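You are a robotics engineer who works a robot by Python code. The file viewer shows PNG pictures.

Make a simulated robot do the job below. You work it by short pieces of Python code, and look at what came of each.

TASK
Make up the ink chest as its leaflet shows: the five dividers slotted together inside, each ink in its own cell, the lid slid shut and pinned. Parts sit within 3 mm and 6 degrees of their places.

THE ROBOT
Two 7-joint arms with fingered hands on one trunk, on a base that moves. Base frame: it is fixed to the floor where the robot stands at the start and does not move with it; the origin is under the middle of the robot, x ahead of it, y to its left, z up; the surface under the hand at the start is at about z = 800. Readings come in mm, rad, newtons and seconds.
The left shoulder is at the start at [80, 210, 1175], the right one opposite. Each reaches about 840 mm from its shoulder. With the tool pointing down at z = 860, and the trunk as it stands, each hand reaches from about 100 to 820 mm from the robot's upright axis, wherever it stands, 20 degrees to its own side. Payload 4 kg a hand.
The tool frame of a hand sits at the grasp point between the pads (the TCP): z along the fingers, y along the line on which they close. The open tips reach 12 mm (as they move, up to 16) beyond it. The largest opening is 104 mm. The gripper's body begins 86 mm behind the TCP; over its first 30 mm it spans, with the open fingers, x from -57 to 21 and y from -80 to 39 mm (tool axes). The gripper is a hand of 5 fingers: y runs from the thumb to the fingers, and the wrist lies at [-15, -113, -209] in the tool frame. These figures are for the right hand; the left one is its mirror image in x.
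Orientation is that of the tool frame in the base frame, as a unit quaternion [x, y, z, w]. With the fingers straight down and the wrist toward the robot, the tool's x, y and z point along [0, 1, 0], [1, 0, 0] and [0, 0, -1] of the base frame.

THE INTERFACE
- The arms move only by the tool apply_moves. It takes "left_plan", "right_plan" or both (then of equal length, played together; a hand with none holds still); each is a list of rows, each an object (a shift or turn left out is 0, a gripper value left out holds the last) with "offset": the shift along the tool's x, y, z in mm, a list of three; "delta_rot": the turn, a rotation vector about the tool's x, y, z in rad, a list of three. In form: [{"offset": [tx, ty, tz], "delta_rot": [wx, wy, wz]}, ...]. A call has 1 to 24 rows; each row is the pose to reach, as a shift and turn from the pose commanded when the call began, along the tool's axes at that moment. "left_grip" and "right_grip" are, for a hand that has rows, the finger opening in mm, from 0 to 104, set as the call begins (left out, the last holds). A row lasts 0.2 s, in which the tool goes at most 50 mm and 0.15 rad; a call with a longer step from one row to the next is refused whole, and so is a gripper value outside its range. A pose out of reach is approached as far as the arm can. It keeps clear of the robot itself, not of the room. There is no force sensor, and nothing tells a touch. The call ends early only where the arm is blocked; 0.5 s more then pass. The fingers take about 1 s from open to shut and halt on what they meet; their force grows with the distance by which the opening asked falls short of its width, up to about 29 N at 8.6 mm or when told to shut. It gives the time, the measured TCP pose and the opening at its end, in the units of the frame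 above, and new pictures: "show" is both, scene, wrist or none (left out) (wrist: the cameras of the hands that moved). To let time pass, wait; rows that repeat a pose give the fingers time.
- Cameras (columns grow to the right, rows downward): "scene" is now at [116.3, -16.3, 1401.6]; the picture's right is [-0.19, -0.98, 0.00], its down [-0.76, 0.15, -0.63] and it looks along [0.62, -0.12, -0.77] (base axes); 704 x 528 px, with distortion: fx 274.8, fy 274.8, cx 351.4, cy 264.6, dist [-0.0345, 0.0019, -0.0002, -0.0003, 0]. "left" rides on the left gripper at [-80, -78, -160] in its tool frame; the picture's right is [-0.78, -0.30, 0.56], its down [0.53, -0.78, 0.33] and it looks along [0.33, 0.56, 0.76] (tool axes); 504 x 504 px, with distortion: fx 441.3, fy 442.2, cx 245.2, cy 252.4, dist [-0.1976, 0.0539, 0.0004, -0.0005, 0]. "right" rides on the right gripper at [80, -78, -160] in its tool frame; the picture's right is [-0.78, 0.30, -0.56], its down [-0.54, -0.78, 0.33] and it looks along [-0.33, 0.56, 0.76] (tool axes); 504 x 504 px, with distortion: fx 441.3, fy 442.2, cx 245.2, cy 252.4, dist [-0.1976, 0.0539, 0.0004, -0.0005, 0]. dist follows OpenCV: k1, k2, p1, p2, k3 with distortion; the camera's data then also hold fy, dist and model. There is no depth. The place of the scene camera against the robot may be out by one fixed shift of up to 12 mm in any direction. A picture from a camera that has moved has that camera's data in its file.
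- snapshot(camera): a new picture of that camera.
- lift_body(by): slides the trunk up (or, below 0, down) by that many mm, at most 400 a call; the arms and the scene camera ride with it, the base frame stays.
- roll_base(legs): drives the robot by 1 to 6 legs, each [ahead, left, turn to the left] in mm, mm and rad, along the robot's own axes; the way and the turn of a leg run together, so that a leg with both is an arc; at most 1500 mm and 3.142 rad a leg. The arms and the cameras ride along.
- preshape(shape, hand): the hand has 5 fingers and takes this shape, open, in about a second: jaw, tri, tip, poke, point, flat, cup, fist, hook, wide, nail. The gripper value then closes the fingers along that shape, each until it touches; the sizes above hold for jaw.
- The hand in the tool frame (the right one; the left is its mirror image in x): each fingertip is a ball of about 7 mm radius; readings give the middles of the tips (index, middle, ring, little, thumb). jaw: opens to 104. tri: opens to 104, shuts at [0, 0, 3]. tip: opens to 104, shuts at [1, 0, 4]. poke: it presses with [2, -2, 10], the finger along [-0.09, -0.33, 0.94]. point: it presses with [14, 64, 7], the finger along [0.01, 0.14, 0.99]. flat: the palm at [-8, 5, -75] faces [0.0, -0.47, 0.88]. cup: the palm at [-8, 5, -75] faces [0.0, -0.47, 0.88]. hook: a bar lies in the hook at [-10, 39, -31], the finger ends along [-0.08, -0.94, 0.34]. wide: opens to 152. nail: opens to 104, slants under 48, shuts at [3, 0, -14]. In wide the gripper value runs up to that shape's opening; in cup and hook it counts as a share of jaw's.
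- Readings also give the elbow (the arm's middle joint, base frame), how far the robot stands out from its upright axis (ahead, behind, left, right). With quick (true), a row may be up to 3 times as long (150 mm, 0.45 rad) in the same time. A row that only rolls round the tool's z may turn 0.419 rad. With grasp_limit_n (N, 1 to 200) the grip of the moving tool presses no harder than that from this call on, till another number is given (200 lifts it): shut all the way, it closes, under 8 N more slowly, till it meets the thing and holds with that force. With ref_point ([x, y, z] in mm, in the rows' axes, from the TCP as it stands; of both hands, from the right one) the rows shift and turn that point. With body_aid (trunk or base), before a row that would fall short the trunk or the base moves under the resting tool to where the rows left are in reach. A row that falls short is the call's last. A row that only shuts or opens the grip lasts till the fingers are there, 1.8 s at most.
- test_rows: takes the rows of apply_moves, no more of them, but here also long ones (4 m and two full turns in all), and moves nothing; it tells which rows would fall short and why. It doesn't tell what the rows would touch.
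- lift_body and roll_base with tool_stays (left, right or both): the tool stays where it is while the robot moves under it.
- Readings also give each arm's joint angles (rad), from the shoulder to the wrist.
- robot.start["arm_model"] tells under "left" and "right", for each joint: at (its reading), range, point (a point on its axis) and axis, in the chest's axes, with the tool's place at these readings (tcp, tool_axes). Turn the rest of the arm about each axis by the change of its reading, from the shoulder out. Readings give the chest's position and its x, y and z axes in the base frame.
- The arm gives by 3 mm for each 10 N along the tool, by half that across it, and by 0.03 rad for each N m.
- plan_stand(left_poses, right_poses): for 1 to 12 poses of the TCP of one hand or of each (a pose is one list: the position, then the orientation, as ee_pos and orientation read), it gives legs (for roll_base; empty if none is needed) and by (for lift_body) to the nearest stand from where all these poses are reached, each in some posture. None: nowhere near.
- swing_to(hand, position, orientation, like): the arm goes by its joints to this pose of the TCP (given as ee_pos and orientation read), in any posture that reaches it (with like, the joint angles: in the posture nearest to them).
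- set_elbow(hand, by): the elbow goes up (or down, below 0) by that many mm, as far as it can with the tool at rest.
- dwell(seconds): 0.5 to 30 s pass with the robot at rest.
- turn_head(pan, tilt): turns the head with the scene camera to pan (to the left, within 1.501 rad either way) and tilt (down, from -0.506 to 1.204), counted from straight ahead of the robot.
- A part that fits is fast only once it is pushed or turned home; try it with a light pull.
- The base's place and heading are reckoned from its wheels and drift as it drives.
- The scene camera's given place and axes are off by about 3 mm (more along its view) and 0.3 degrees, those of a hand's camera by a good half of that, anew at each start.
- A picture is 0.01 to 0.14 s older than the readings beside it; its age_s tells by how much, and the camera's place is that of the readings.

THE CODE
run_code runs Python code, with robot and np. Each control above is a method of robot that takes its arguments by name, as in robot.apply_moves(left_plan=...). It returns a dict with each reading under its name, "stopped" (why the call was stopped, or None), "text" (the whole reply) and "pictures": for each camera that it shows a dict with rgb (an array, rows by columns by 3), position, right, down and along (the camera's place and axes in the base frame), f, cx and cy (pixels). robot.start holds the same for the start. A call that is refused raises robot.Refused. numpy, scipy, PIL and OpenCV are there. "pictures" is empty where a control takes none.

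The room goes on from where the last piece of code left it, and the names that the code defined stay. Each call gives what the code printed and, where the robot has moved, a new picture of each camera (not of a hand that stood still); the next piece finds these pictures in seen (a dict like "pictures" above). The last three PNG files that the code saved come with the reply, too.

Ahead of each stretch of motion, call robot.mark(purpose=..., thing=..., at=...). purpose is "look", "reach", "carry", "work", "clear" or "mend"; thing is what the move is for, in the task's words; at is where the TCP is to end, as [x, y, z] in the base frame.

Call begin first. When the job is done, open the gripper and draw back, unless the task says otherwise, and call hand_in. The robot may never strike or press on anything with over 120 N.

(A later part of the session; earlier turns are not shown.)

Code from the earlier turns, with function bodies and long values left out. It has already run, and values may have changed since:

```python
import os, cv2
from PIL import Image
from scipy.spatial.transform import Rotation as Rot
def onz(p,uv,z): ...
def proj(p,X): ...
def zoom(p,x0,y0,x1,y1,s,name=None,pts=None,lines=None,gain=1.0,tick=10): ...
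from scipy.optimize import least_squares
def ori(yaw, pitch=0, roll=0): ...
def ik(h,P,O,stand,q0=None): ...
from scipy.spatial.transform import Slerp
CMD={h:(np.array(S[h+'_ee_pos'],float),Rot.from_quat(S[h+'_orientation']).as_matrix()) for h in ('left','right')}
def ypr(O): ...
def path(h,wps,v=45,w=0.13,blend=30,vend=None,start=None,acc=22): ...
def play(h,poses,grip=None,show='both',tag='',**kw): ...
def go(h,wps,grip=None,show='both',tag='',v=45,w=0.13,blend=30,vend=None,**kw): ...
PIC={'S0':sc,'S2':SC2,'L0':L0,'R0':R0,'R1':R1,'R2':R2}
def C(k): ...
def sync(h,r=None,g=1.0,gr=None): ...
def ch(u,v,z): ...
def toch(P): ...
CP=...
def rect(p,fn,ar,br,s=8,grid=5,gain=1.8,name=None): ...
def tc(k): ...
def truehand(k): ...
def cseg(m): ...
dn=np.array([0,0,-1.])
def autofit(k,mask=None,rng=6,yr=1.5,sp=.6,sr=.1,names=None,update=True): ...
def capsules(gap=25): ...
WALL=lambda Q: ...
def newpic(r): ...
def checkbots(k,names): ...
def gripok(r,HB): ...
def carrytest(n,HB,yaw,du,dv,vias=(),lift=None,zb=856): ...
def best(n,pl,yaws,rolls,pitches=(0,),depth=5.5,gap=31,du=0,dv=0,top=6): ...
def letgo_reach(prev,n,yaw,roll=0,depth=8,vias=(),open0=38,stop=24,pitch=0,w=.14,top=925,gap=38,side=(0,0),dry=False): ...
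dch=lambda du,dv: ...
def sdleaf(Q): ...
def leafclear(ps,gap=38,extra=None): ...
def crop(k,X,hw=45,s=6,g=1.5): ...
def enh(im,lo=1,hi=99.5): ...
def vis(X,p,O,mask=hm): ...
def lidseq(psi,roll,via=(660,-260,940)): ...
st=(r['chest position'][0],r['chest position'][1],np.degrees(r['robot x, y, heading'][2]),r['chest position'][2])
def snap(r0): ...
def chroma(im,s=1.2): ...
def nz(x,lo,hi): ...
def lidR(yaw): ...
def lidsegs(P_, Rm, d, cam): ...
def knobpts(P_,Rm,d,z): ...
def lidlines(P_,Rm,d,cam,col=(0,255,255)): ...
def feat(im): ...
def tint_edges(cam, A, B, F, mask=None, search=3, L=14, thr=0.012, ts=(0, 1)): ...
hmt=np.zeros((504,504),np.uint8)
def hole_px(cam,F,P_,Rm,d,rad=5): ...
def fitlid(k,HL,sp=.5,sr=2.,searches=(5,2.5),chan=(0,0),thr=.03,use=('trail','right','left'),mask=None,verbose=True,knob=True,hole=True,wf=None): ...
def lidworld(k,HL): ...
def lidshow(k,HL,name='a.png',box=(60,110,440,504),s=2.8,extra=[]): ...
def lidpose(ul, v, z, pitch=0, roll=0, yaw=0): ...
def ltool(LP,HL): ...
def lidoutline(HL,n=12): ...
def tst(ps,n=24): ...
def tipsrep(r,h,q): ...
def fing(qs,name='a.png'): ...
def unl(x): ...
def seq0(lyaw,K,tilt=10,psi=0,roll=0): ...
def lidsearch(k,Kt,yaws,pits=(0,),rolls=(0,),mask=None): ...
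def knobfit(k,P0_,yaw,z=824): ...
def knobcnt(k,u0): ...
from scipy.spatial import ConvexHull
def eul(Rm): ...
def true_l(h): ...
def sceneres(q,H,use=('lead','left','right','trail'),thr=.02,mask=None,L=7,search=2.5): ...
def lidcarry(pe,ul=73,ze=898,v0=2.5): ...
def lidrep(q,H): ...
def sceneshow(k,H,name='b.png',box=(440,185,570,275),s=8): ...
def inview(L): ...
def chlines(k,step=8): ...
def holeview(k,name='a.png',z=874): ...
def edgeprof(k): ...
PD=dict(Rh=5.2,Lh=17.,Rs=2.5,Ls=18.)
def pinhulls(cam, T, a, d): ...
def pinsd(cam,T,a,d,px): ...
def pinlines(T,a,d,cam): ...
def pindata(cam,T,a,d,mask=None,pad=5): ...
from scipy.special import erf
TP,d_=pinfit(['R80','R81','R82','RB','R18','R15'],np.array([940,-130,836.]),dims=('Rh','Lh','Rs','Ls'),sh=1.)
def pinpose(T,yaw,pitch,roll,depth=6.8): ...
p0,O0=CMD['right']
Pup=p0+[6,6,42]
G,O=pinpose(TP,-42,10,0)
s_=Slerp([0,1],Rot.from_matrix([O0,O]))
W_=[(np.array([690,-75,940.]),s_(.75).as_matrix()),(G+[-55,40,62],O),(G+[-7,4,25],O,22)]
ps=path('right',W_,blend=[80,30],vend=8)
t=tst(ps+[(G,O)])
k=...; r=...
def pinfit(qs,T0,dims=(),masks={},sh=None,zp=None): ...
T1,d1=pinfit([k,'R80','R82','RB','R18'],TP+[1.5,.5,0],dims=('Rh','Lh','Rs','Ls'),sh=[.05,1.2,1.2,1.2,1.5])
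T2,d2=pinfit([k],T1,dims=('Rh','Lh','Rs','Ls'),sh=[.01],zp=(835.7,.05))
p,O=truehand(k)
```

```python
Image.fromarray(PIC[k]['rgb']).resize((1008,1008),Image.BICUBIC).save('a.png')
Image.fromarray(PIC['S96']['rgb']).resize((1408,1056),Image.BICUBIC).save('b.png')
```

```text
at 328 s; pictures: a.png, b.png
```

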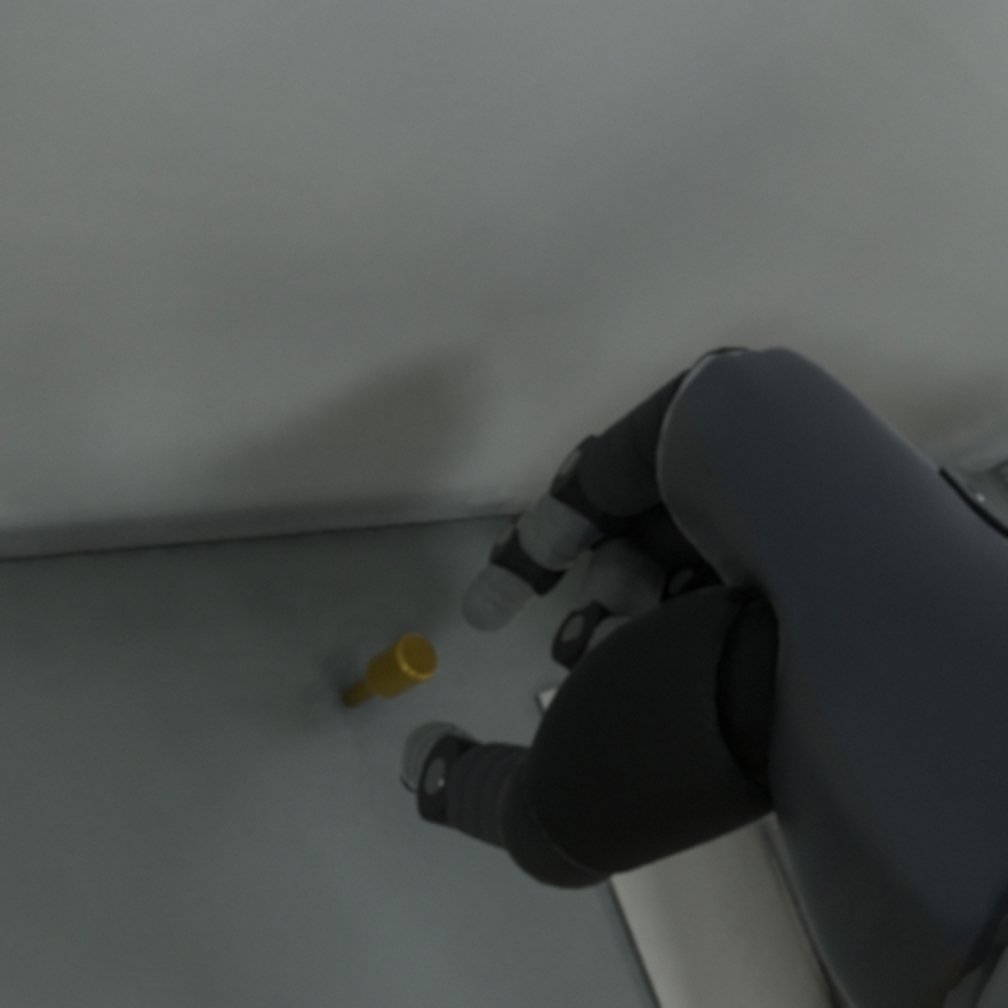

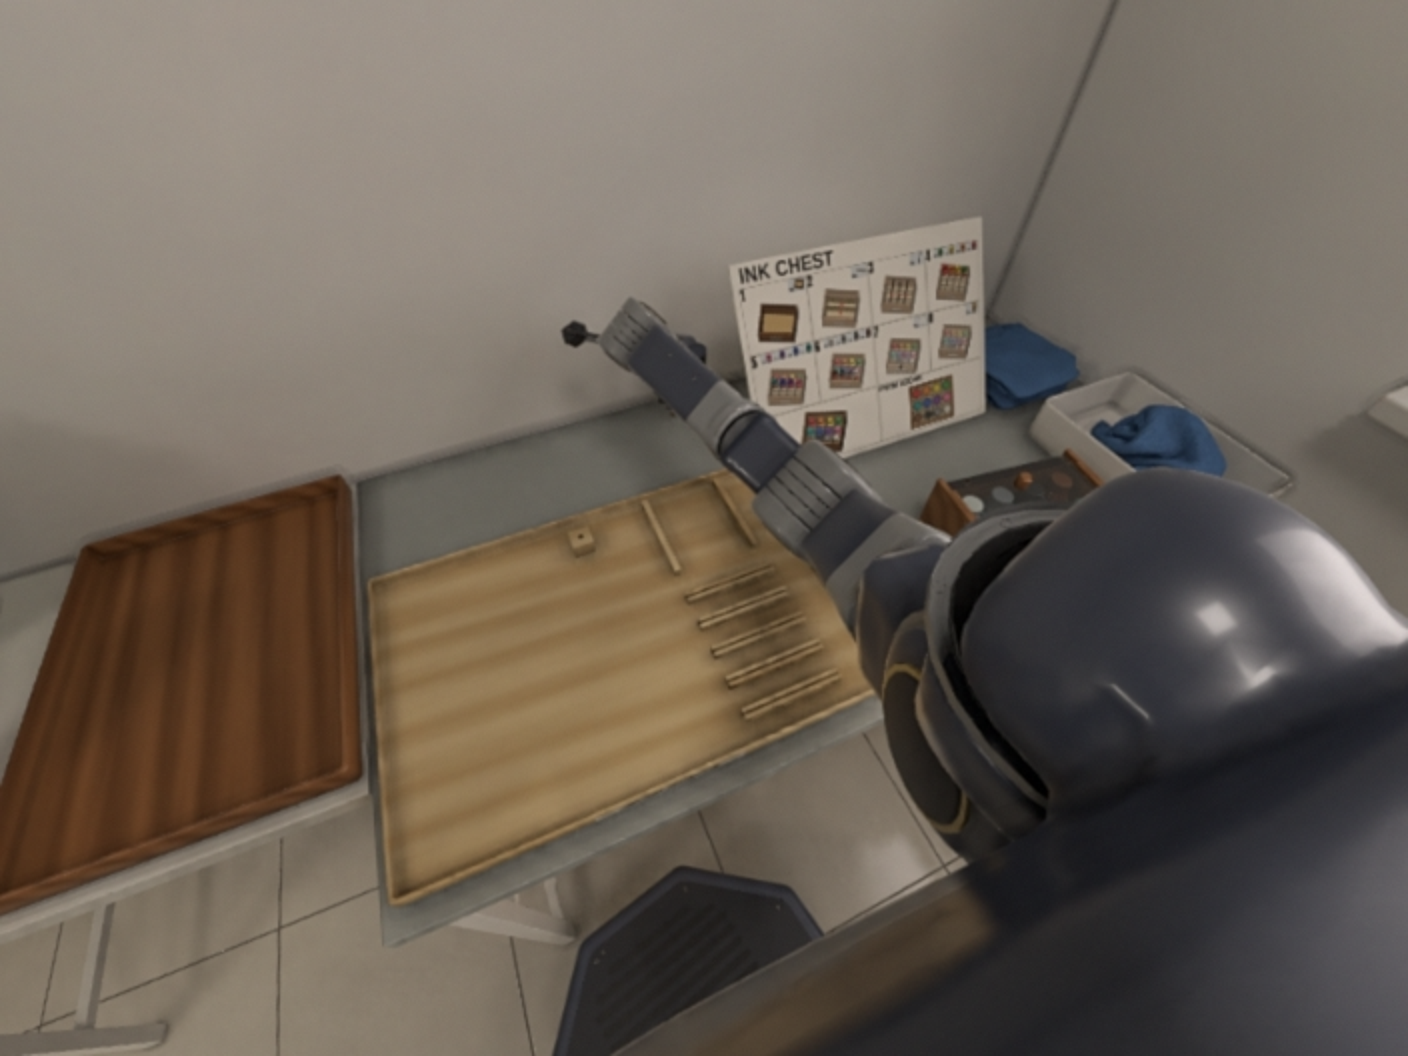

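```python
sync('right',r,g=.7,gr=.4)
T=np.array([942.7,-129.6,835.0])
G,O=pinpose(T,-42,10,0)
print(G,CMD['right'][0])
ps=path('right',[(G+[0,0,19],O,8),(G,O,7)],45,.13,6,3)
print(len(ps),tst(ps), leafclear(ps,25))
for p_,_ in ps: print(p_.round(1))
robot.mark(purpose='reach',thing='pin',at=[float(x) for x in G])
r=play('right',ps,None,'both','pin down'); k=newpic(r)
p_,O_=truehand(k); print(p_,ypr(O_))
Tn,_=pinfit([k],T,sh=[.01],zp=(835,.05))
print('pin top in tool',O_.T@(Tn-p_), 'grip point', O_.T@(Tn-[0,0,6.8]-p_)); print(r['right_fingertips'])
zoom(C(k),180,260,300,400,7,'a.png',lines=pinlines(Tn,dn,PD,C(k)),gain=1.7);
```

```text
[ 942.09 -129.45  831.35] [ 932.78 -125.49  856.54]
5 every row is in reach 58.97672973499074
[ 937.9 -127.7  853.1]
[ 941.5 -129.2  848.2]
[ 942.1 -129.5  842.5]
[ 942.1 -129.5  836.8]
[ 942.1 -129.5  831.4]
t=329.6 right pos [ 943.4 -129.9  831.8] ypr [-41.74  10.23  -0.18] err [ 1.31 -0.45  0.45] gap 24.6 stopped None
[ 943.4 -129.9  831.8] [-41.76  10.2   -0.14]
top [ 943.47 -130.57  835.  ] {} shifts [-0. -0.]
pin top in tool [-0.47  1.06 -3.06] grip point [-0.45 -0.15  3.63]
[[0.1, 19.1, 3.7], [-9.2, -2.8, -46.7], [-25.6, -6.9, -54.7], [-35.6, -8.4, -62.1], [-0.3, -20.6, 3.3]]
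at 330 s; pictures: scene, right, a.png
```

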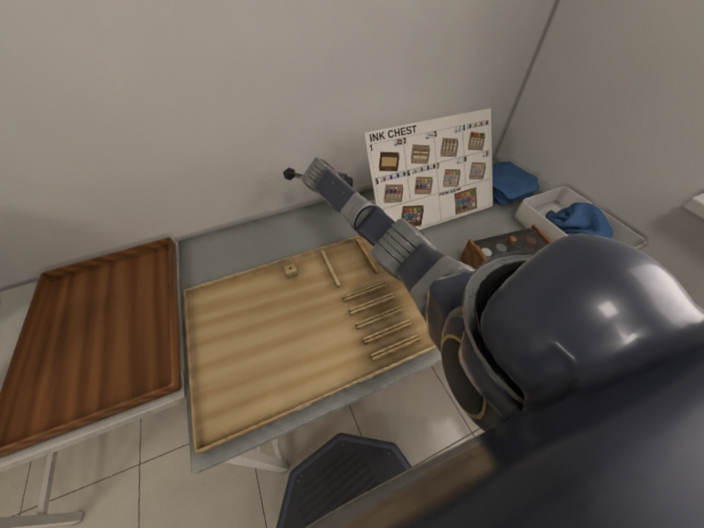

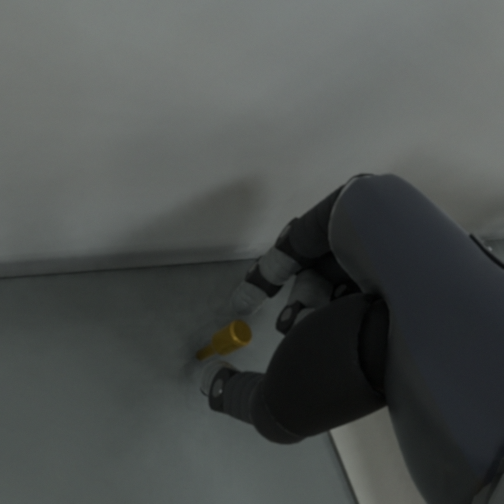

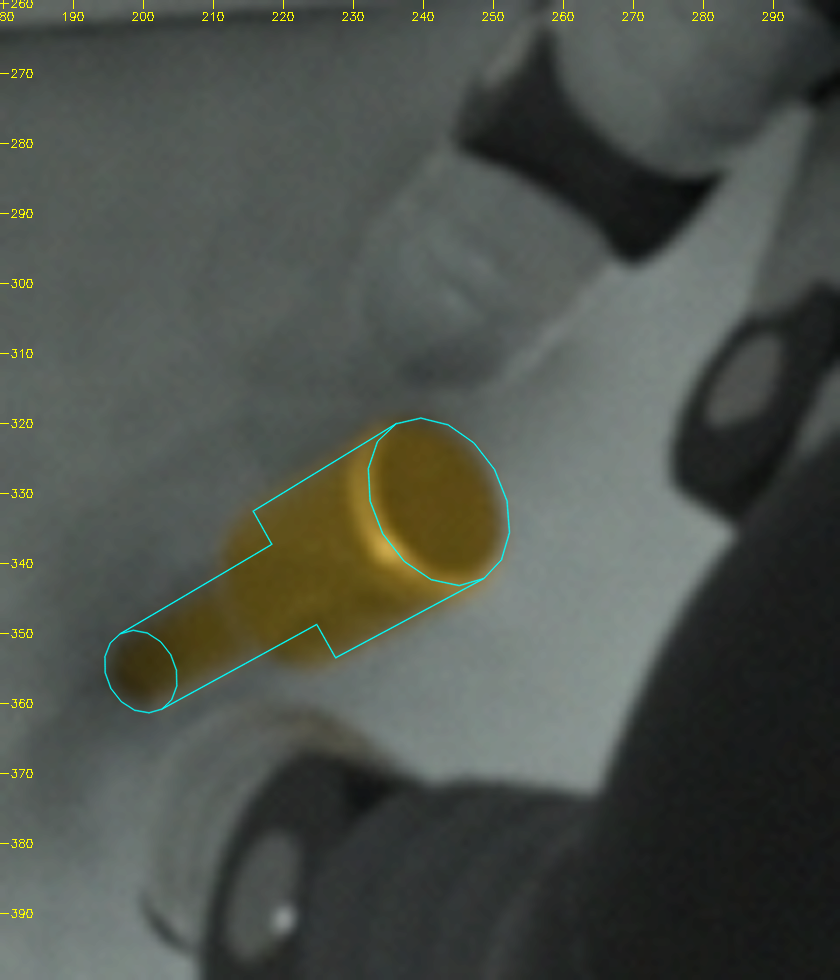

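```python
q=tc(k); tips=np.array(r['right_fingertips'])[[0,4]]
L=[]
for t in tips:
    d=t-q['position']; d/=np.linalg.norm(d); e1=np.cross(d,[0,0,1]); e1/=np.linalg.norm(e1); e2=np.cross(d,e1); an=np.linspace(0,2*np.pi,25)
    L.append(t+7*(np.cos(an)[:,None]*e1+np.sin(an)[:,None]*e2))
L.append(tips)
zoom(q,180,260,300,410,7,'a.png',lines=L,pts=[O_.T@(Tn-[0,0,6.8]-p_)],gain=1.7);
Tf,_=pinfit([k,'R96'],T,sh=[1.,1.]); print(O_.T@(Tf-[0,0,6.8]-p_))
Tf,_=pinfit([k],T,sh=[.01]); print(O_.T@(Tf-[0,0,6.8]-p_))
```

```text
top [ 942.98 -130.14  835.12] {} shifts [ 0.2 -1.1 -0.8  0.8]
[-0.45 -0.77  3.4 ]
top [ 943.47 -130.59  834.98] {} shifts [-0. -0.]
[-0.46 -0.14  3.66]
at 330 s; pictures: a.png
```

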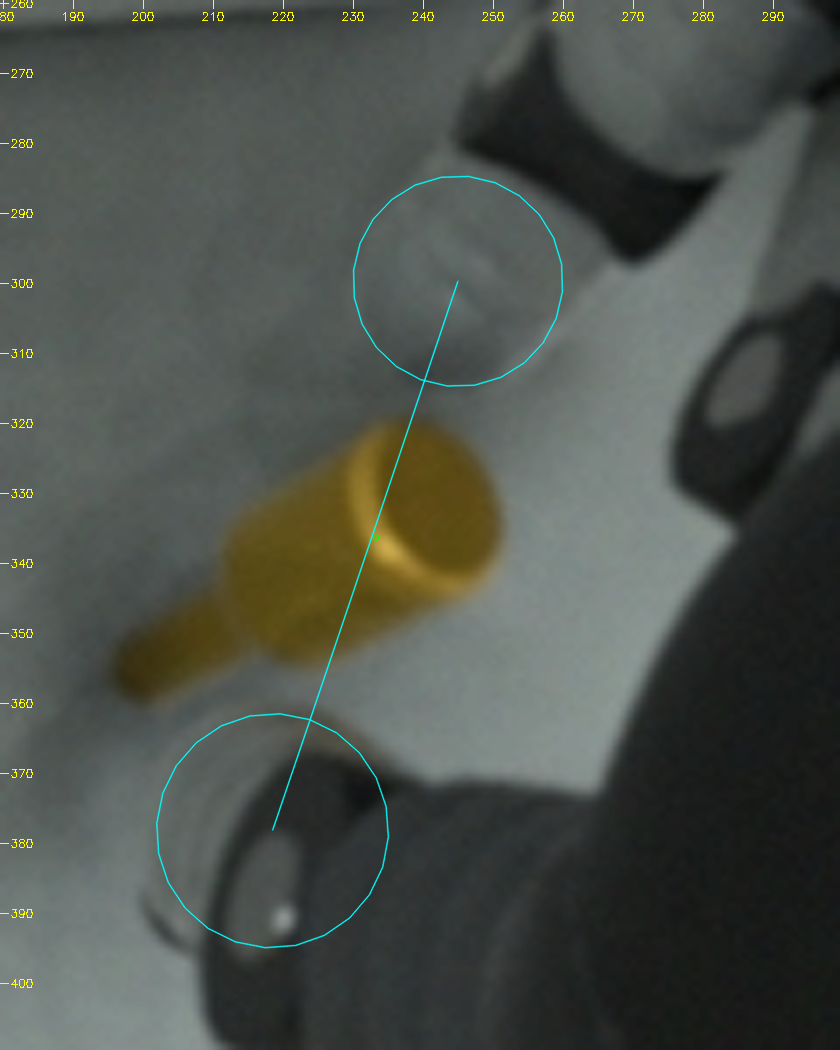

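```python
robot.mark(purpose='reach',thing='pin',at=[float(x) for x in G])
r=play('right',[CMD['right']],0,'both','pin grip',grasp_limit_n=10); k=newpic(r); kg=k
p_,O_=truehand(k); print(p_,ypr(O_)); print(r['right_fingertips'])
Tn,_=pinfit([k],Tn,sh=[.01],zp=(835,.05))
print('pin top in tool',O_.T@(Tn-p_), 'grip point', O_.T@(Tn-[0,0,6.8]-p_))
zoom(C(k),180,260,300,400,7,'a.png',lines=pinlines(Tn,dn,PD,C(k)),gain=1.7);
```

```text
t=331.1 right pos [ 943.2 -130.1  831.8] ypr [-41.85  10.23  -0.17] err [ 1.11 -0.65  0.45] gap 7.6 stopped None
[ 943.2 -130.1  831.8] [-41.84  10.2   -0.13]
[[1.2, 10.9, 3.9], [-9.9, -2.6, -51.5], [-24.6, -6.9, -59.8], [-35.6, -6.4, -66.1], [0.0, -10.9, 3.3]]
top [ 944.93 -132.03  834.96] {} shifts [-0.  0.]
pin top in tool [-0.29  3.09 -2.65] grip point [-0.28  1.89  4.04]
at 331 s; pictures: scene, right, a.png
```

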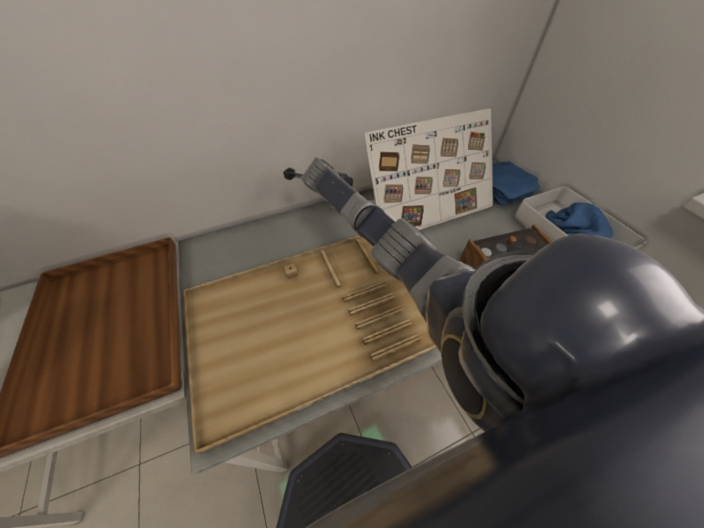

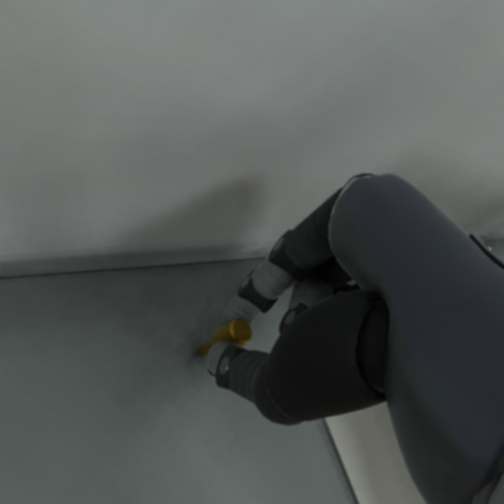

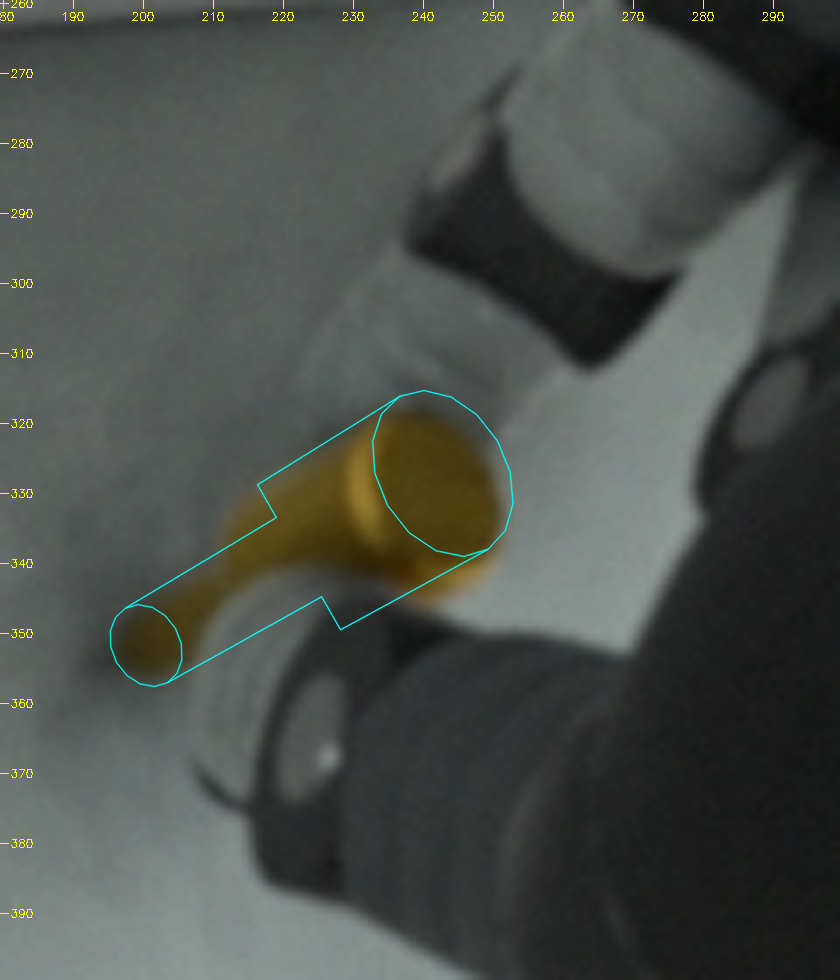

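```python
G0,O0_=CMD['right']
H=ch(80.55,60.2,878); print(H)
W1=G0+[-62,42,66]
ps=path('right',[(G0+[0,0,22],O0_,16),(W1,O0_,38)],45,.13,14,14)
ps2=[(np.array([690,-75,940.]),O0_),(np.r_[H[:2]+[8,60],944],O0_),(np.r_[H[:2],917],O0_),(np.r_[H[:2],889],O0_)]
print(len(ps),tst(ps+ps2),leafclear(ps,8))
robot.mark(purpose='carry',thing='pin',at=[float(H[0]),float(H[1]),891.])
r=play('right',ps,None,'both','pin lift'); k=newpic(r); kl=k
print(r['right_fingertips'])
A=[zoom(PIC[q],185,300,265,375,8,gain=1.7) for q in (kg,kl)]
Image.fromarray(np.hstack(A)).save('a.png')
```

```text
[ 567.01 -394.91  878.  ]
5 every row is in reach 52.70570505393228
t=332.6 right pos [881.1 -86.2 898. ] ypr [-41.87  10.33   0.04] err [1.01 1.25 0.65] gap 7.3 stopped None
[[1.2, 10.9, 3.9], [-7.5, -2.3, -58.0], [-25.3, -5.1, -64.9], [-37.0, -5.9, -69.9], [0.0, -10.9, 3.3]]
at 333 s; pictures: scene, right, a.png
```

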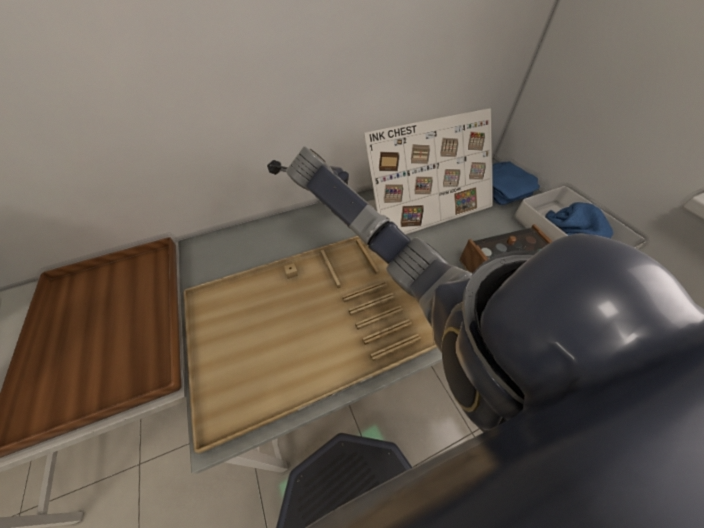

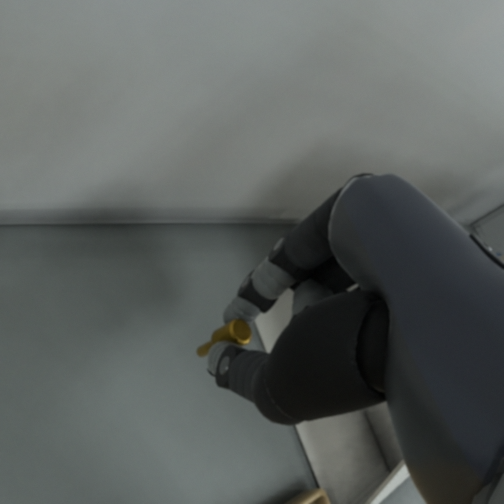

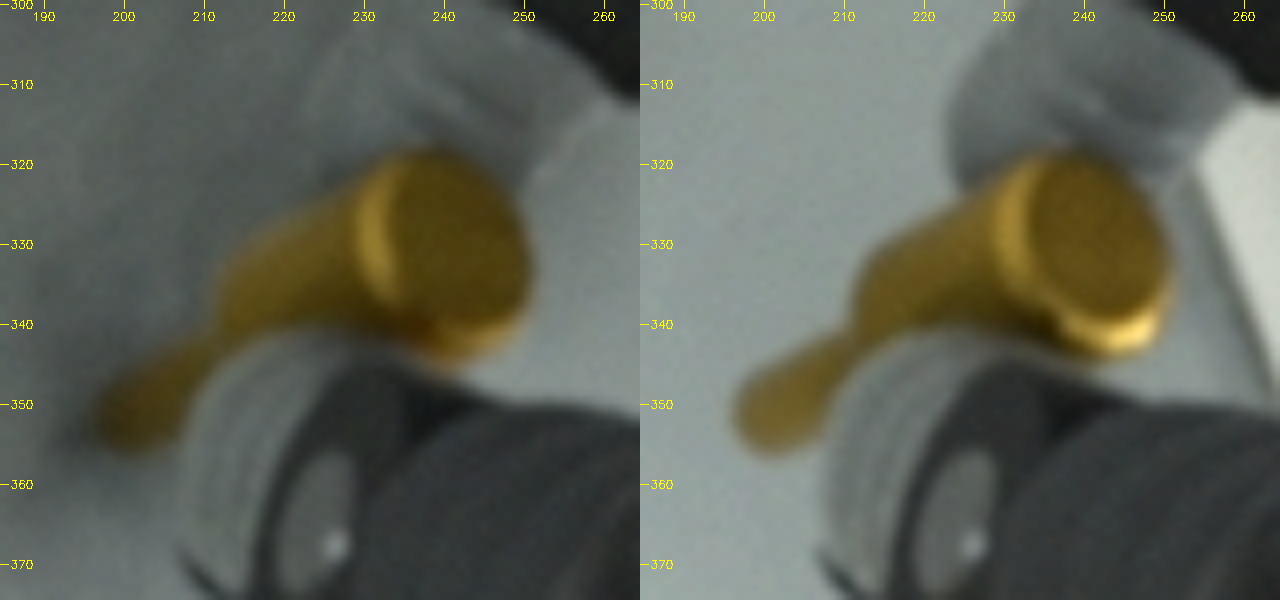

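```python
from scipy.special import erf
thumbm=np.zeros((504,504),np.uint8)
cv2.fillPoly(thumbm,[np.array([[203,368],[205,355],[208,347],[213,341],[220,338],[228,338],[236,341],[243,346],[252,347],[270,348],[270,400],[203,400]])],1)
idxm=np.zeros((504,504),np.uint8); cv2.fillPoly(idxm,[np.array([[220,300],[220,326],[228,330],[245,326],[262,326],[262,300]])],1)
def pinalpha(q,box=(188,310,260,365)):
    x0,y0,x1,y1=box; im=PIC[q]['rgb'][y0:y1,x0:x1].astype(float); xx,yy=np.meshgrid(np.arange(x0,x1),np.arange(y0,y1))
    return im,np.c_[xx.ravel(),yy.ravel()].astype(float)
def toolpin(q,mask,x0=None,d=PD,sp=(.4,.3,.7),pr=(.4,0.2,3.7),verbose=True):
    cam=tc(q); x=np.array([.3,1.2,-3.,0,-.17]) if x0 is None else np.array(x0)
    def un(x):
        a=np.array([x[3],x[4],1.]); return x[:3],a/np.linalg.norm(a)
    for it in range(3):
        T_,a=un(x); px,al=pindata(cam,T_,a,d,mask,pad=6)
        def f(x):
            T_,a=un(x); g=T_+6.8*a
            return np.r_[(.5-.5*erf(pinsd(cam,T_,a,d,px)/1.4)-al)/.35,(g-pr)/sp]
        s=least_squares(f,x); x=s.x
    T_,a=un(x); cov=np.linalg.inv(s.jac.T@s.jac)
    if verbose: print(q,'top',T_.round(2),'axis',a.round(3),'tip',(T_+35*a).round(2),'grip',(T_+6.8*a).round(2),'sd',np.sqrt(np.diag(cov)).round(3))
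    return T_,a,x
Tt,at_,xx_=toolpin(kl,thumbm)
Tt2,at2,_=toolpin(kl,thumbm|idxm)
Tt3,at3,_=toolpin('R97',None,pr=(-.45,-.15,3.6))
print('vertical in tool',O_.T@dn)
zoom(tc(kl),185,305,265,375,12,'a.png',lines=pinlines(Tt,at_,PD,tc(kl)),gain=1.5);
```

```text
code171:20: RuntimeWarning: invalid value encountered in divide
  fg=np.percentile(B.ravel()[sd<0],30); return px[ok],np.clip((bg-B.ravel())/(bg-fg),-.2,1.1)[ok]
R99 top [ 0.74  1.34 -3.71] axis [-0.04 -0.13  0.99] tip [-0.74 -3.12 30.97] grip [0.45 0.48 3.03] sd [0.21 0.21 0.38 0.   0.01]
R99 top [ 0.72  1.22 -3.55] axis [-0.04 -0.12  0.99] tip [-0.81 -3.03 31.16] grip [0.42 0.4  3.19] sd [0.22 0.22 0.4  0.01 0.01]
R97 top [-0.59  1.1  -2.97] axis [ 0.01 -0.18  0.98] tip [-0.3  -5.12 31.47] grip [-0.53 -0.11  3.72] sd [0.2  0.2  0.36 0.   0.01]
vertical in tool [ 0.   -0.18  0.98]
at 333 s; pictures: a.png
```

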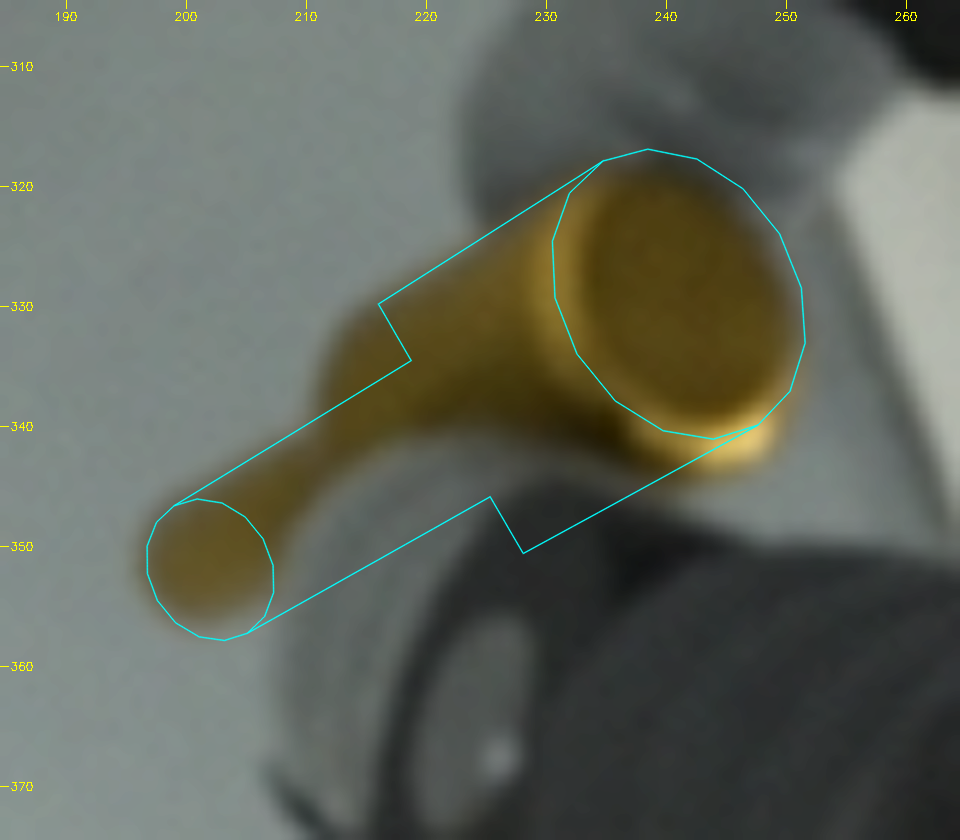

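```python
from scipy.ndimage import map_coordinates
def yel(q):
    im=(PIC[q]['rgb'].astype(float)/255)**2.2; return im[...,0]-.9*im[...,2]
def outline(q,T_,a,d=PD,mask=None,Y=None):
    cam=tc(q); Y=yel(q) if Y is None else Y; pts=[]
    for U in pinhulls(cam,T_,a,d):
        hv=U[ConvexHull(U).vertices]
        Lc=np.r_[0,np.cumsum(np.linalg.norm(np.diff(np.vstack([hv,hv[:1]]),axis=0),axis=1))]; s=np.arange(0,Lc[-1],1.5); hv2=np.vstack([hv,hv[:1]])
        at=lambda s:np.c_[np.interp(s%Lc[-1],Lc,hv2[:,0]),np.interp(s%Lc[-1],Lc,hv2[:,1])]
        P=at(s); t=at(s+1)-at(s-1); t/=np.linalg.norm(t,axis=1)[:,None]; n=np.c_[t[:,1],-t[:,0]]; n*=np.sign(((P-hv.mean(0))*n).sum(1))[:,None]
        ok=pinsd(cam,T_,a,d,P+3*n)>2.2
        for p,nn in zip(P[ok],n[ok]):
            if mask is not None and mask[int(round(p[1])),int(round(p[0]))]: continue
            w=np.arange(-4,4.01,.1); v=map_coordinates(Y,[p[1]+w*nn[1],p[0]+w*nn[0]],order=3)
            g=-np.gradient(v); g=np.maximum(g-.35*g.max(),0); 
            if g.sum()>0: pts.append(p+nn*(g*w).sum()/g.sum())
    return np.array(pts)
def toolpin2(q,mask,x0,d=PD,sp=(.4,.3,.5),pr=(.4,0.1,3.7),Y=None):
    cam=tc(q); x=np.r_[x0,0.]
    def un(x):
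        a=np.array([x[3],x[4],1.]); return x[:3],a/np.linalg.norm(a)
    for it in range(3):
        P=outline(q,*un(x),d,mask,Y)
        def f(x):
            T_,a=un(x); e=(pinsd(cam,T_,a,d,P)-x[5])/.4
            return np.r_[np.sign(e)*np.sqrt(2*(np.sqrt(1+e**2)-1))*.6,(T_+6.8*a-pr)/sp,x[5]/.7]
        s=least_squares(f,x); x=s.x
    T_,a=un(x); print(q,'top',T_.round(2),'axis',np.round(100*a,1),'tip',(T_+35*a).round(2),'grip',(T_+6.8*a).round(2),'fat %.2f'%x[5],'rms %.2f'%np.std(pinsd(cam,T_,a,d,P)),'tip px',proj(cam,T_+35*a).round(1),'top px',proj(cam,T_).round(1))
    return T_,a,x[:5],P
A=[]
for q,m,pr,x0 in (('R97',None,(-.45,-.15,3.6),[-.5,1.1,-3,0,-.18]),(kl,thumbm,(.4,.1,3.7),xx_)):
    T_,a,x_,P=toolpin2(q,m,x0,pr=pr); im=zoom(tc(q),188,310,258,368,10,lines=pinlines(T_,a,PD,tc(q)),gain=1.5)
    for u in P: cv2.circle(im,(int((u[0]-188+.5)*10),int((u[1]-310+.5)*10)),2,(255,0,0),-1)
    A.append(im)
Tt,at_,xx_=T_,a,x_
Image.fromarray(np.hstack(A)).save('a.png')
```

```text
R97 top [-0.46  0.76 -3.26] axis [ -1.2 -15.5  98.8] tip [-0.89 -4.65 31.32] grip [-0.54 -0.29  3.46] fat 0.69 rms 0.58 tip px [200.9 355. ] top px [242.4 331.6]
R99 top [ 0.25  1.05 -3.49] axis [ -1.6 -12.4  99.2] tip [-0.3  -3.29 31.23] grip [0.14 0.21 3.25] fat 0.58 rms 0.71 tip px [201. 352.] top px [241.6 330.1]
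at 333 s; pictures: a.png
```

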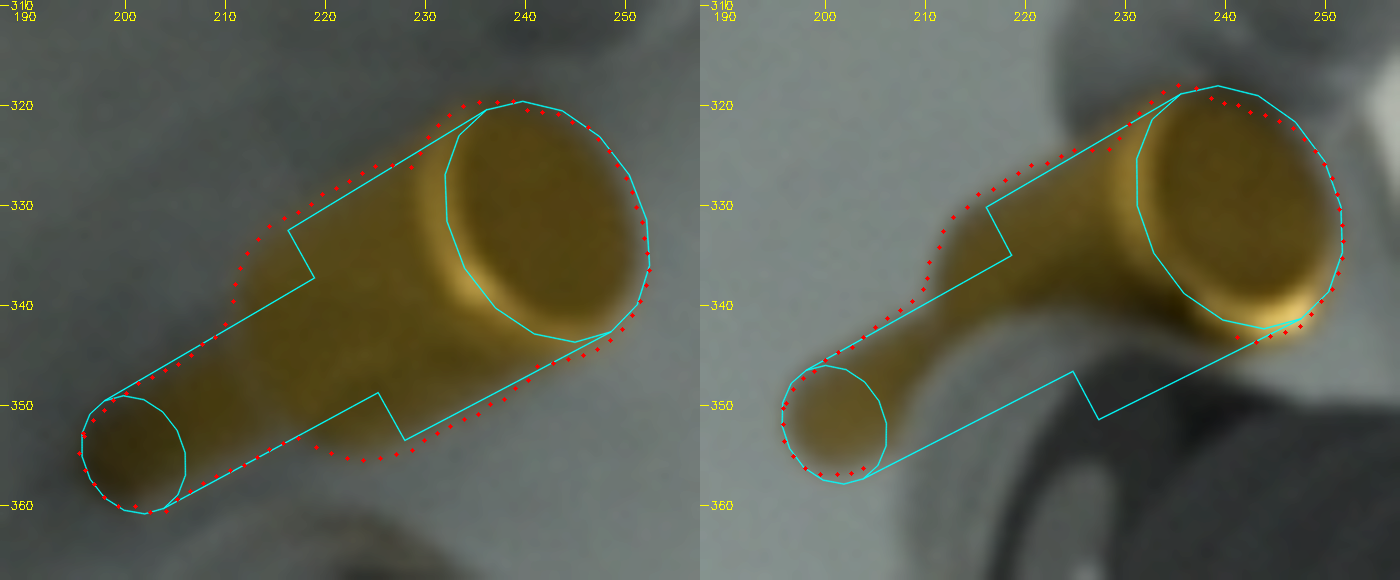

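```python
TIP=np.array([-0.1,-3.55,31.3]); AX=np.array([-.004,-.14,.99]); AX/=np.linalg.norm(AX)
OP=ori(-44,8.1,0); print(OP@AX)
def tippose(P,O=None):
    O=OP if O is None else O
    return np.asarray(P,float)-O@TIP,O
Hh=H+[0,0,12]
wps=[(np.array([690,-85,945.]),O0_),(np.r_[H[:2]+[6,40],950],OP,38),(*tippose(Hh),14)]
ps=path('right',wps,45,.13,70,5)
print(len(ps),tst(ps),leafclear(ps,8))
for p_,O_ in ps: 
    t=p_+O_@TIP; print(t.round(0),toch(t).round(0))
```

```text
[-0. -0. -1.]
17 every row is in reach 52.230162465243076
[864. -89. 870.] [329. 407. 870.]
[828. -88. 879.] [293. 402. 879.]
[786. -88. 890.] [251. 397. 890.]
[744. -88. 900.] [210. 390. 900.]
[ 705. -101.  909.] [173. 372. 909.]
[ 678. -125.  913.] [150. 344. 913.]
[ 661. -157.  915.] [138. 310. 915.]
[ 646. -190.  915.] [128. 274. 915.]
[ 631. -224.  916.] [119. 239. 916.]
[ 617. -257.  917.] [109. 204. 917.]
[ 602. -290.  917.] [100. 169. 917.]
[ 587. -324.  918.] [ 90. 134. 918.]
[ 577. -351.  916.] [ 83. 105. 916.]
[ 573. -363.  911.] [ 82.  92. 911.]
[ 570. -375.  905.] [ 81.  81. 905.]
[ 569. -386.  897.] [ 81.  70. 897.]
[ 567. -395.  890.] [ 81.  60. 890.]
at 333 s; pictures: scene
```

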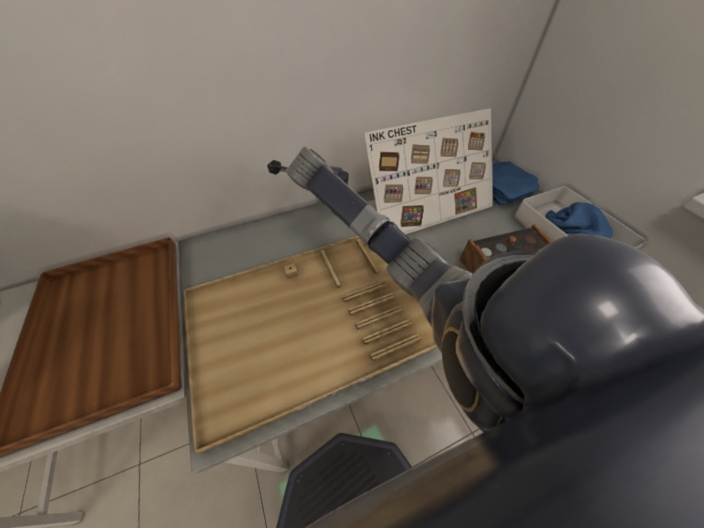

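```python
robot.mark(purpose='carry',thing='pin',at=[float(x) for x in tippose(H-[0,0,19])[0]])
r=play('right',ps,None,'both','pin carry'); k=newpic(r); kh=k
print(r['right_fingertips'],r['right_joint angles'])
p_,O_=truehand(k); print(p_+O_@TIP)
an=np.linspace(0,2*np.pi,25)
def ring(u,v,z,R): return np.array([ch(u+R*np.cos(t),v+R*np.sin(t),z) for t in an])
zoom(C(k),160,300,270,400,9,'a.png',lines=pinlines(p_+O_@(TIP-35*AX),O_@AX,PD,C(k))+[(ring(80.55,60.2,878,4),(255,0,0))],gain=1.7);
Image.fromarray(np.clip(PIC[k]['rgb']*1.5,0,255).astype(np.uint8)).resize((1008,1008),Image.BICUBIC).save('b.png')
```

```text
t=336.5 right pos [ 567.4 -393.3  921.7] ypr [-43.79   8.35  -0.32] err [0.97 0.92 0.21] gap 7.2 stopped None
[[1.4, 9.9, 4.1], [-7.5, -2.3, -58.0], [-25.3, -5.1, -64.9], [-37.0, -5.9, -69.9], [0.0, -10.9, 3.3]] [1.564, 0.546, -0.492, 1.808, 0.307, -1.484, 0.017]
[ 567.94 -394.18  890.22]
at 336 s; pictures: scene, right, a.png, b.png
```

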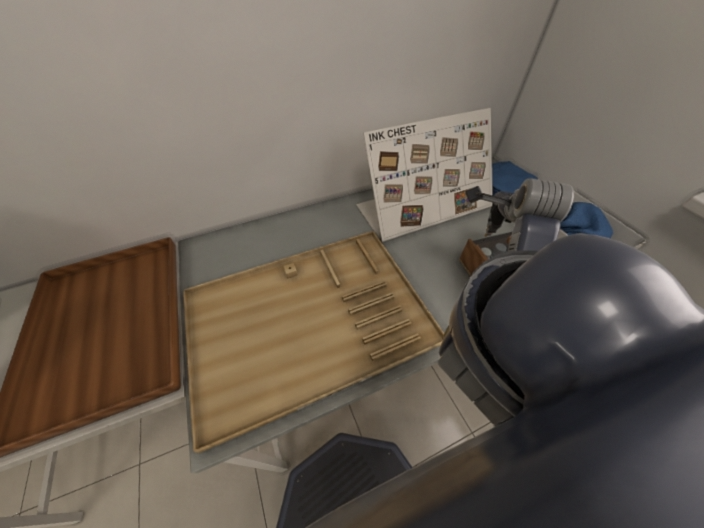

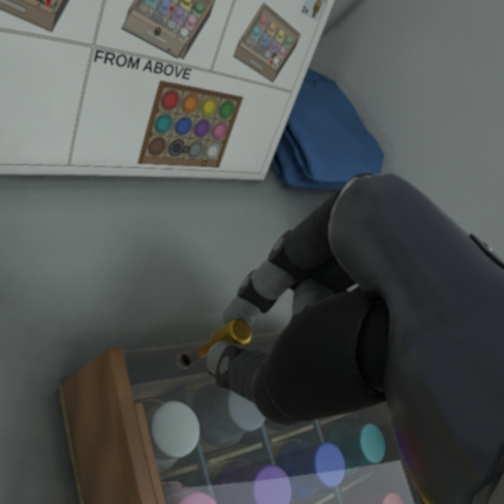

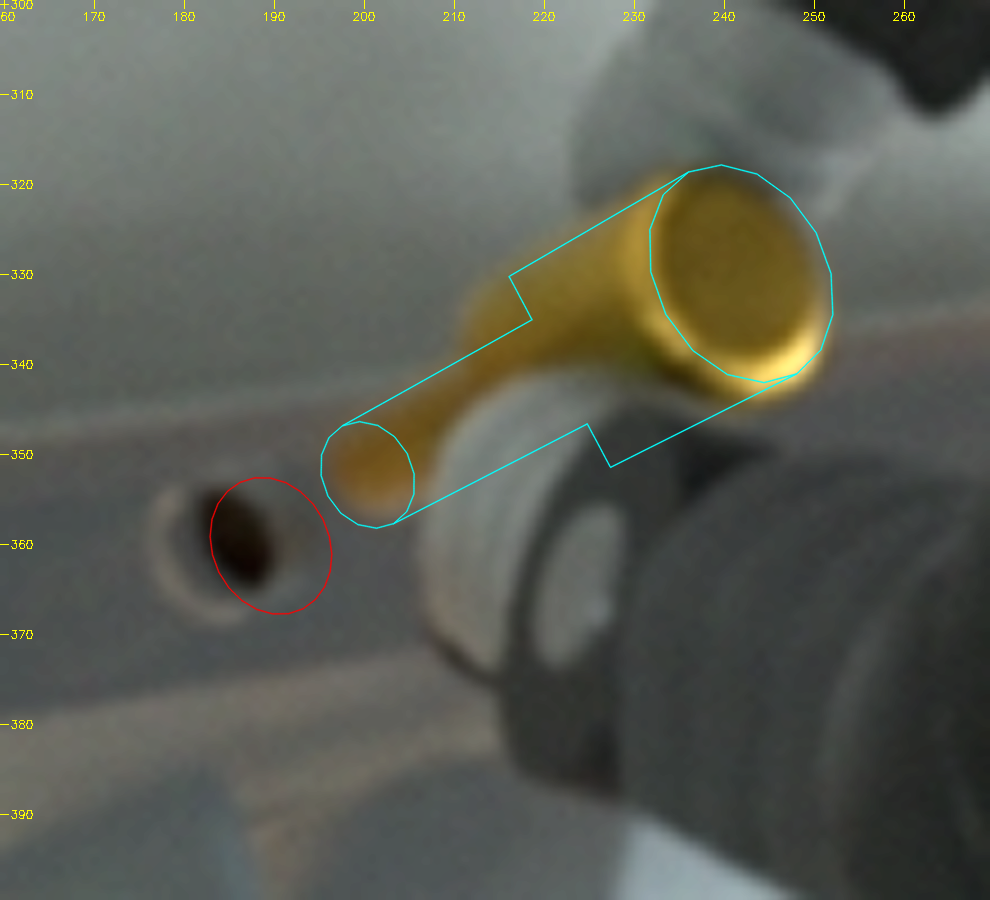

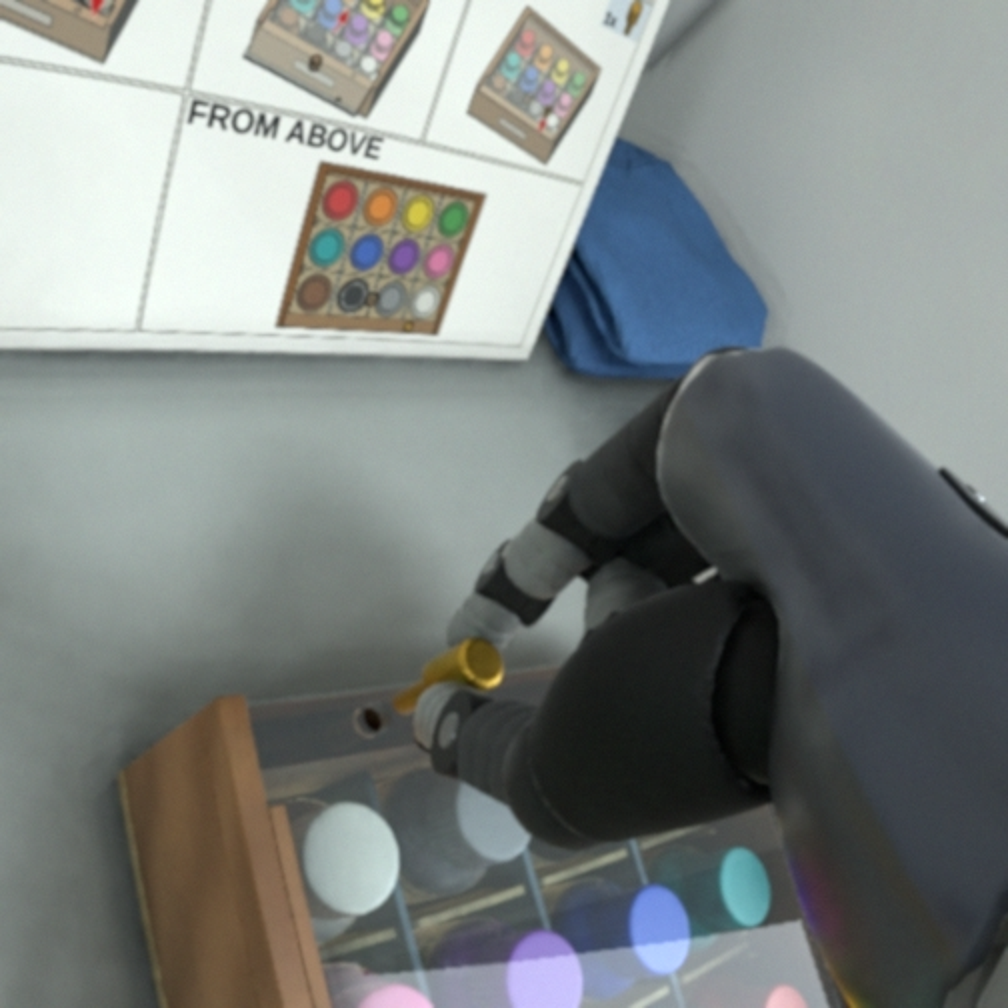

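```python
print({n:round(float(v),2) for n,v in CP.items()})
CPold=dict(CP)
hmp=np.zeros((504,504),np.uint8)
cv2.fillPoly(hmp,[np.array([[190,345],[222,305],[270,235],[335,180],[370,168],[400,172],[504,235],[504,504],[412,504],[384,412],[300,430],[270,422],[245,400],[212,390],[200,365]])],1)
print(type(hmt),getattr(hmt,'shape',None),getattr(hmt,'dtype',None))
p_,O_=autofit(kh,hmp)
print(p_,ypr(O_),'tip',toch(p_+O_@TIP))
s=cseg(CP)
zoom(C(kh),40,320,300,504,5,'a.png',lines=[np.array(v) for v in s.values()]+[(ring(80.55,60.2,878,3.7),(255,0,0)),(ring(80.55,60.2,874,3.5),(0,255,0))],gain=1.7);
for z in (874,876,878): print(z,toch(onz(C(kh),(185.7,359.5),z)))
```

```text
{'cx': 478.38, 'cy': -442.43, 'yaw': -8.58, 'z0': 806.0, 'zt': 885.39, 'zf': 874.0, 'zb': 807.0, 'W': 94.62, 'Wo': 105.5, 'Wl': 98.64, 'D': 72.36, 'Db': 79.15, 'Df': 88.46, 'ul': 62.89, 'hu': 80.55, 'hv': 60.2, 'zl': 879.28}
<class 'numpy.ndarray'> (504, 504) uint8
R100 score 7.8 (next 6.3) n 129 med|e| 0.40 dp [-0.56  0.42  0.64 -0.   -0.16  0.1 ] chest moved [ 1.18  1.59 -0.19]
[ 567.61 -392.88  920.4 ] [-43.83   8.24  -0.12] tip [ 80.42  60.11 888.92]
874 [ 80.74  59.8  874.  ]
876 [ 80.37  61.09 876.  ]
878 [ 79.99  62.38 878.  ]
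at 336 s; pictures: a.png
```

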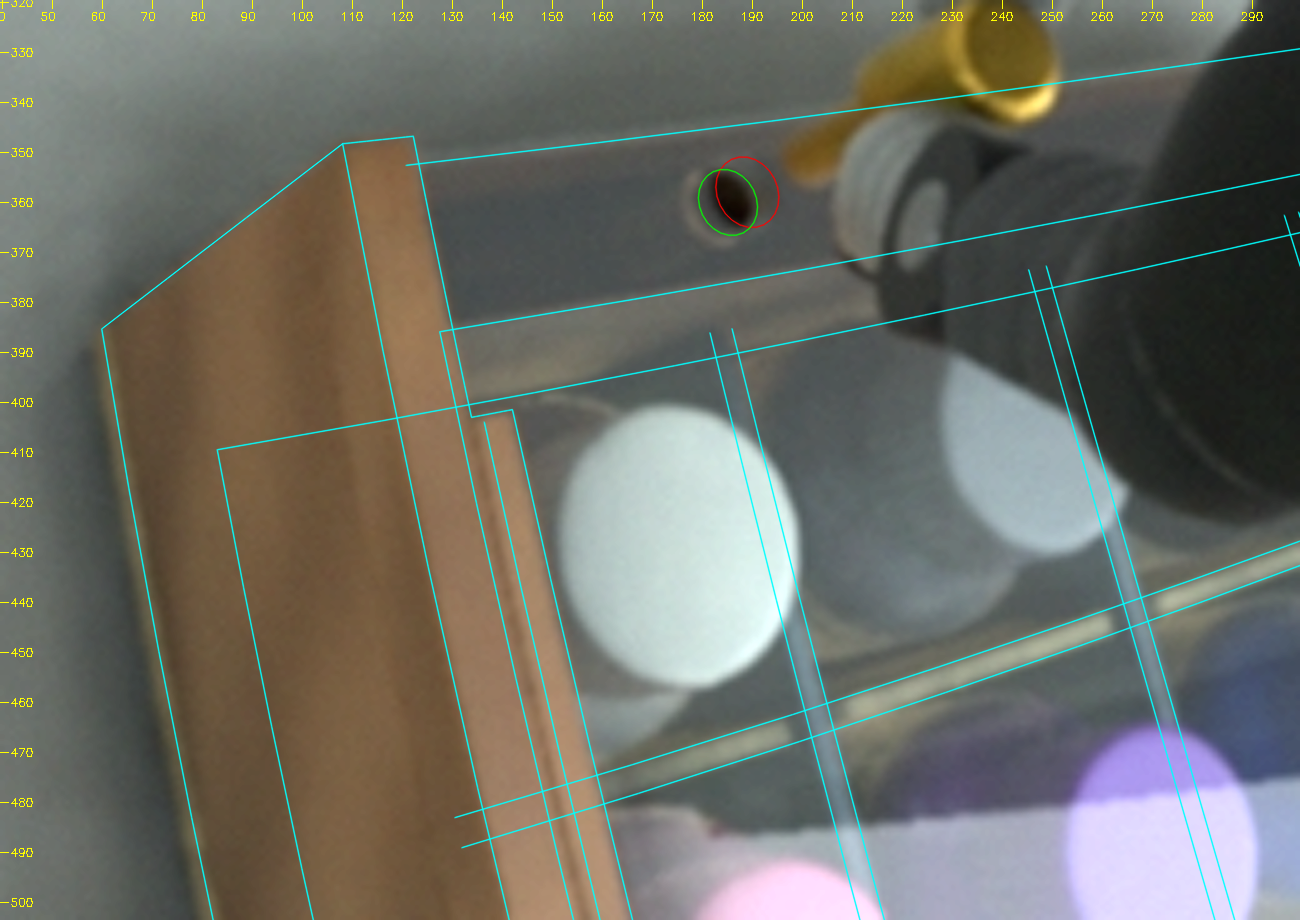

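```python
c_=C(kh)
A=zoom(c_,170,340,215,378,16,gain=2.2,tick=5)
B=zoom(c_,170,340,215,378,16,lines=[(ring(80.55,60.2,878,4.2),(255,0,0)),(ring(80.55,60.2,874,4.2),(255,255,0)),(ring(80.55,60.2,874,3.5),(0,255,0))],gain=2.2,tick=5)
Image.fromarray(np.hstack([A,B])).save('a.png')
A=rect(c_,lambda a_,b_:ch(b_,a_,874),(70,48),(92,70),s=30,grid=2,gain=2.2)
Image.fromarray(A).save('b.png'); print(toch(c_['position']))
```

```text
[  44.53  184.36 1067.72]
at 336 s; pictures: a.png, b.png
```

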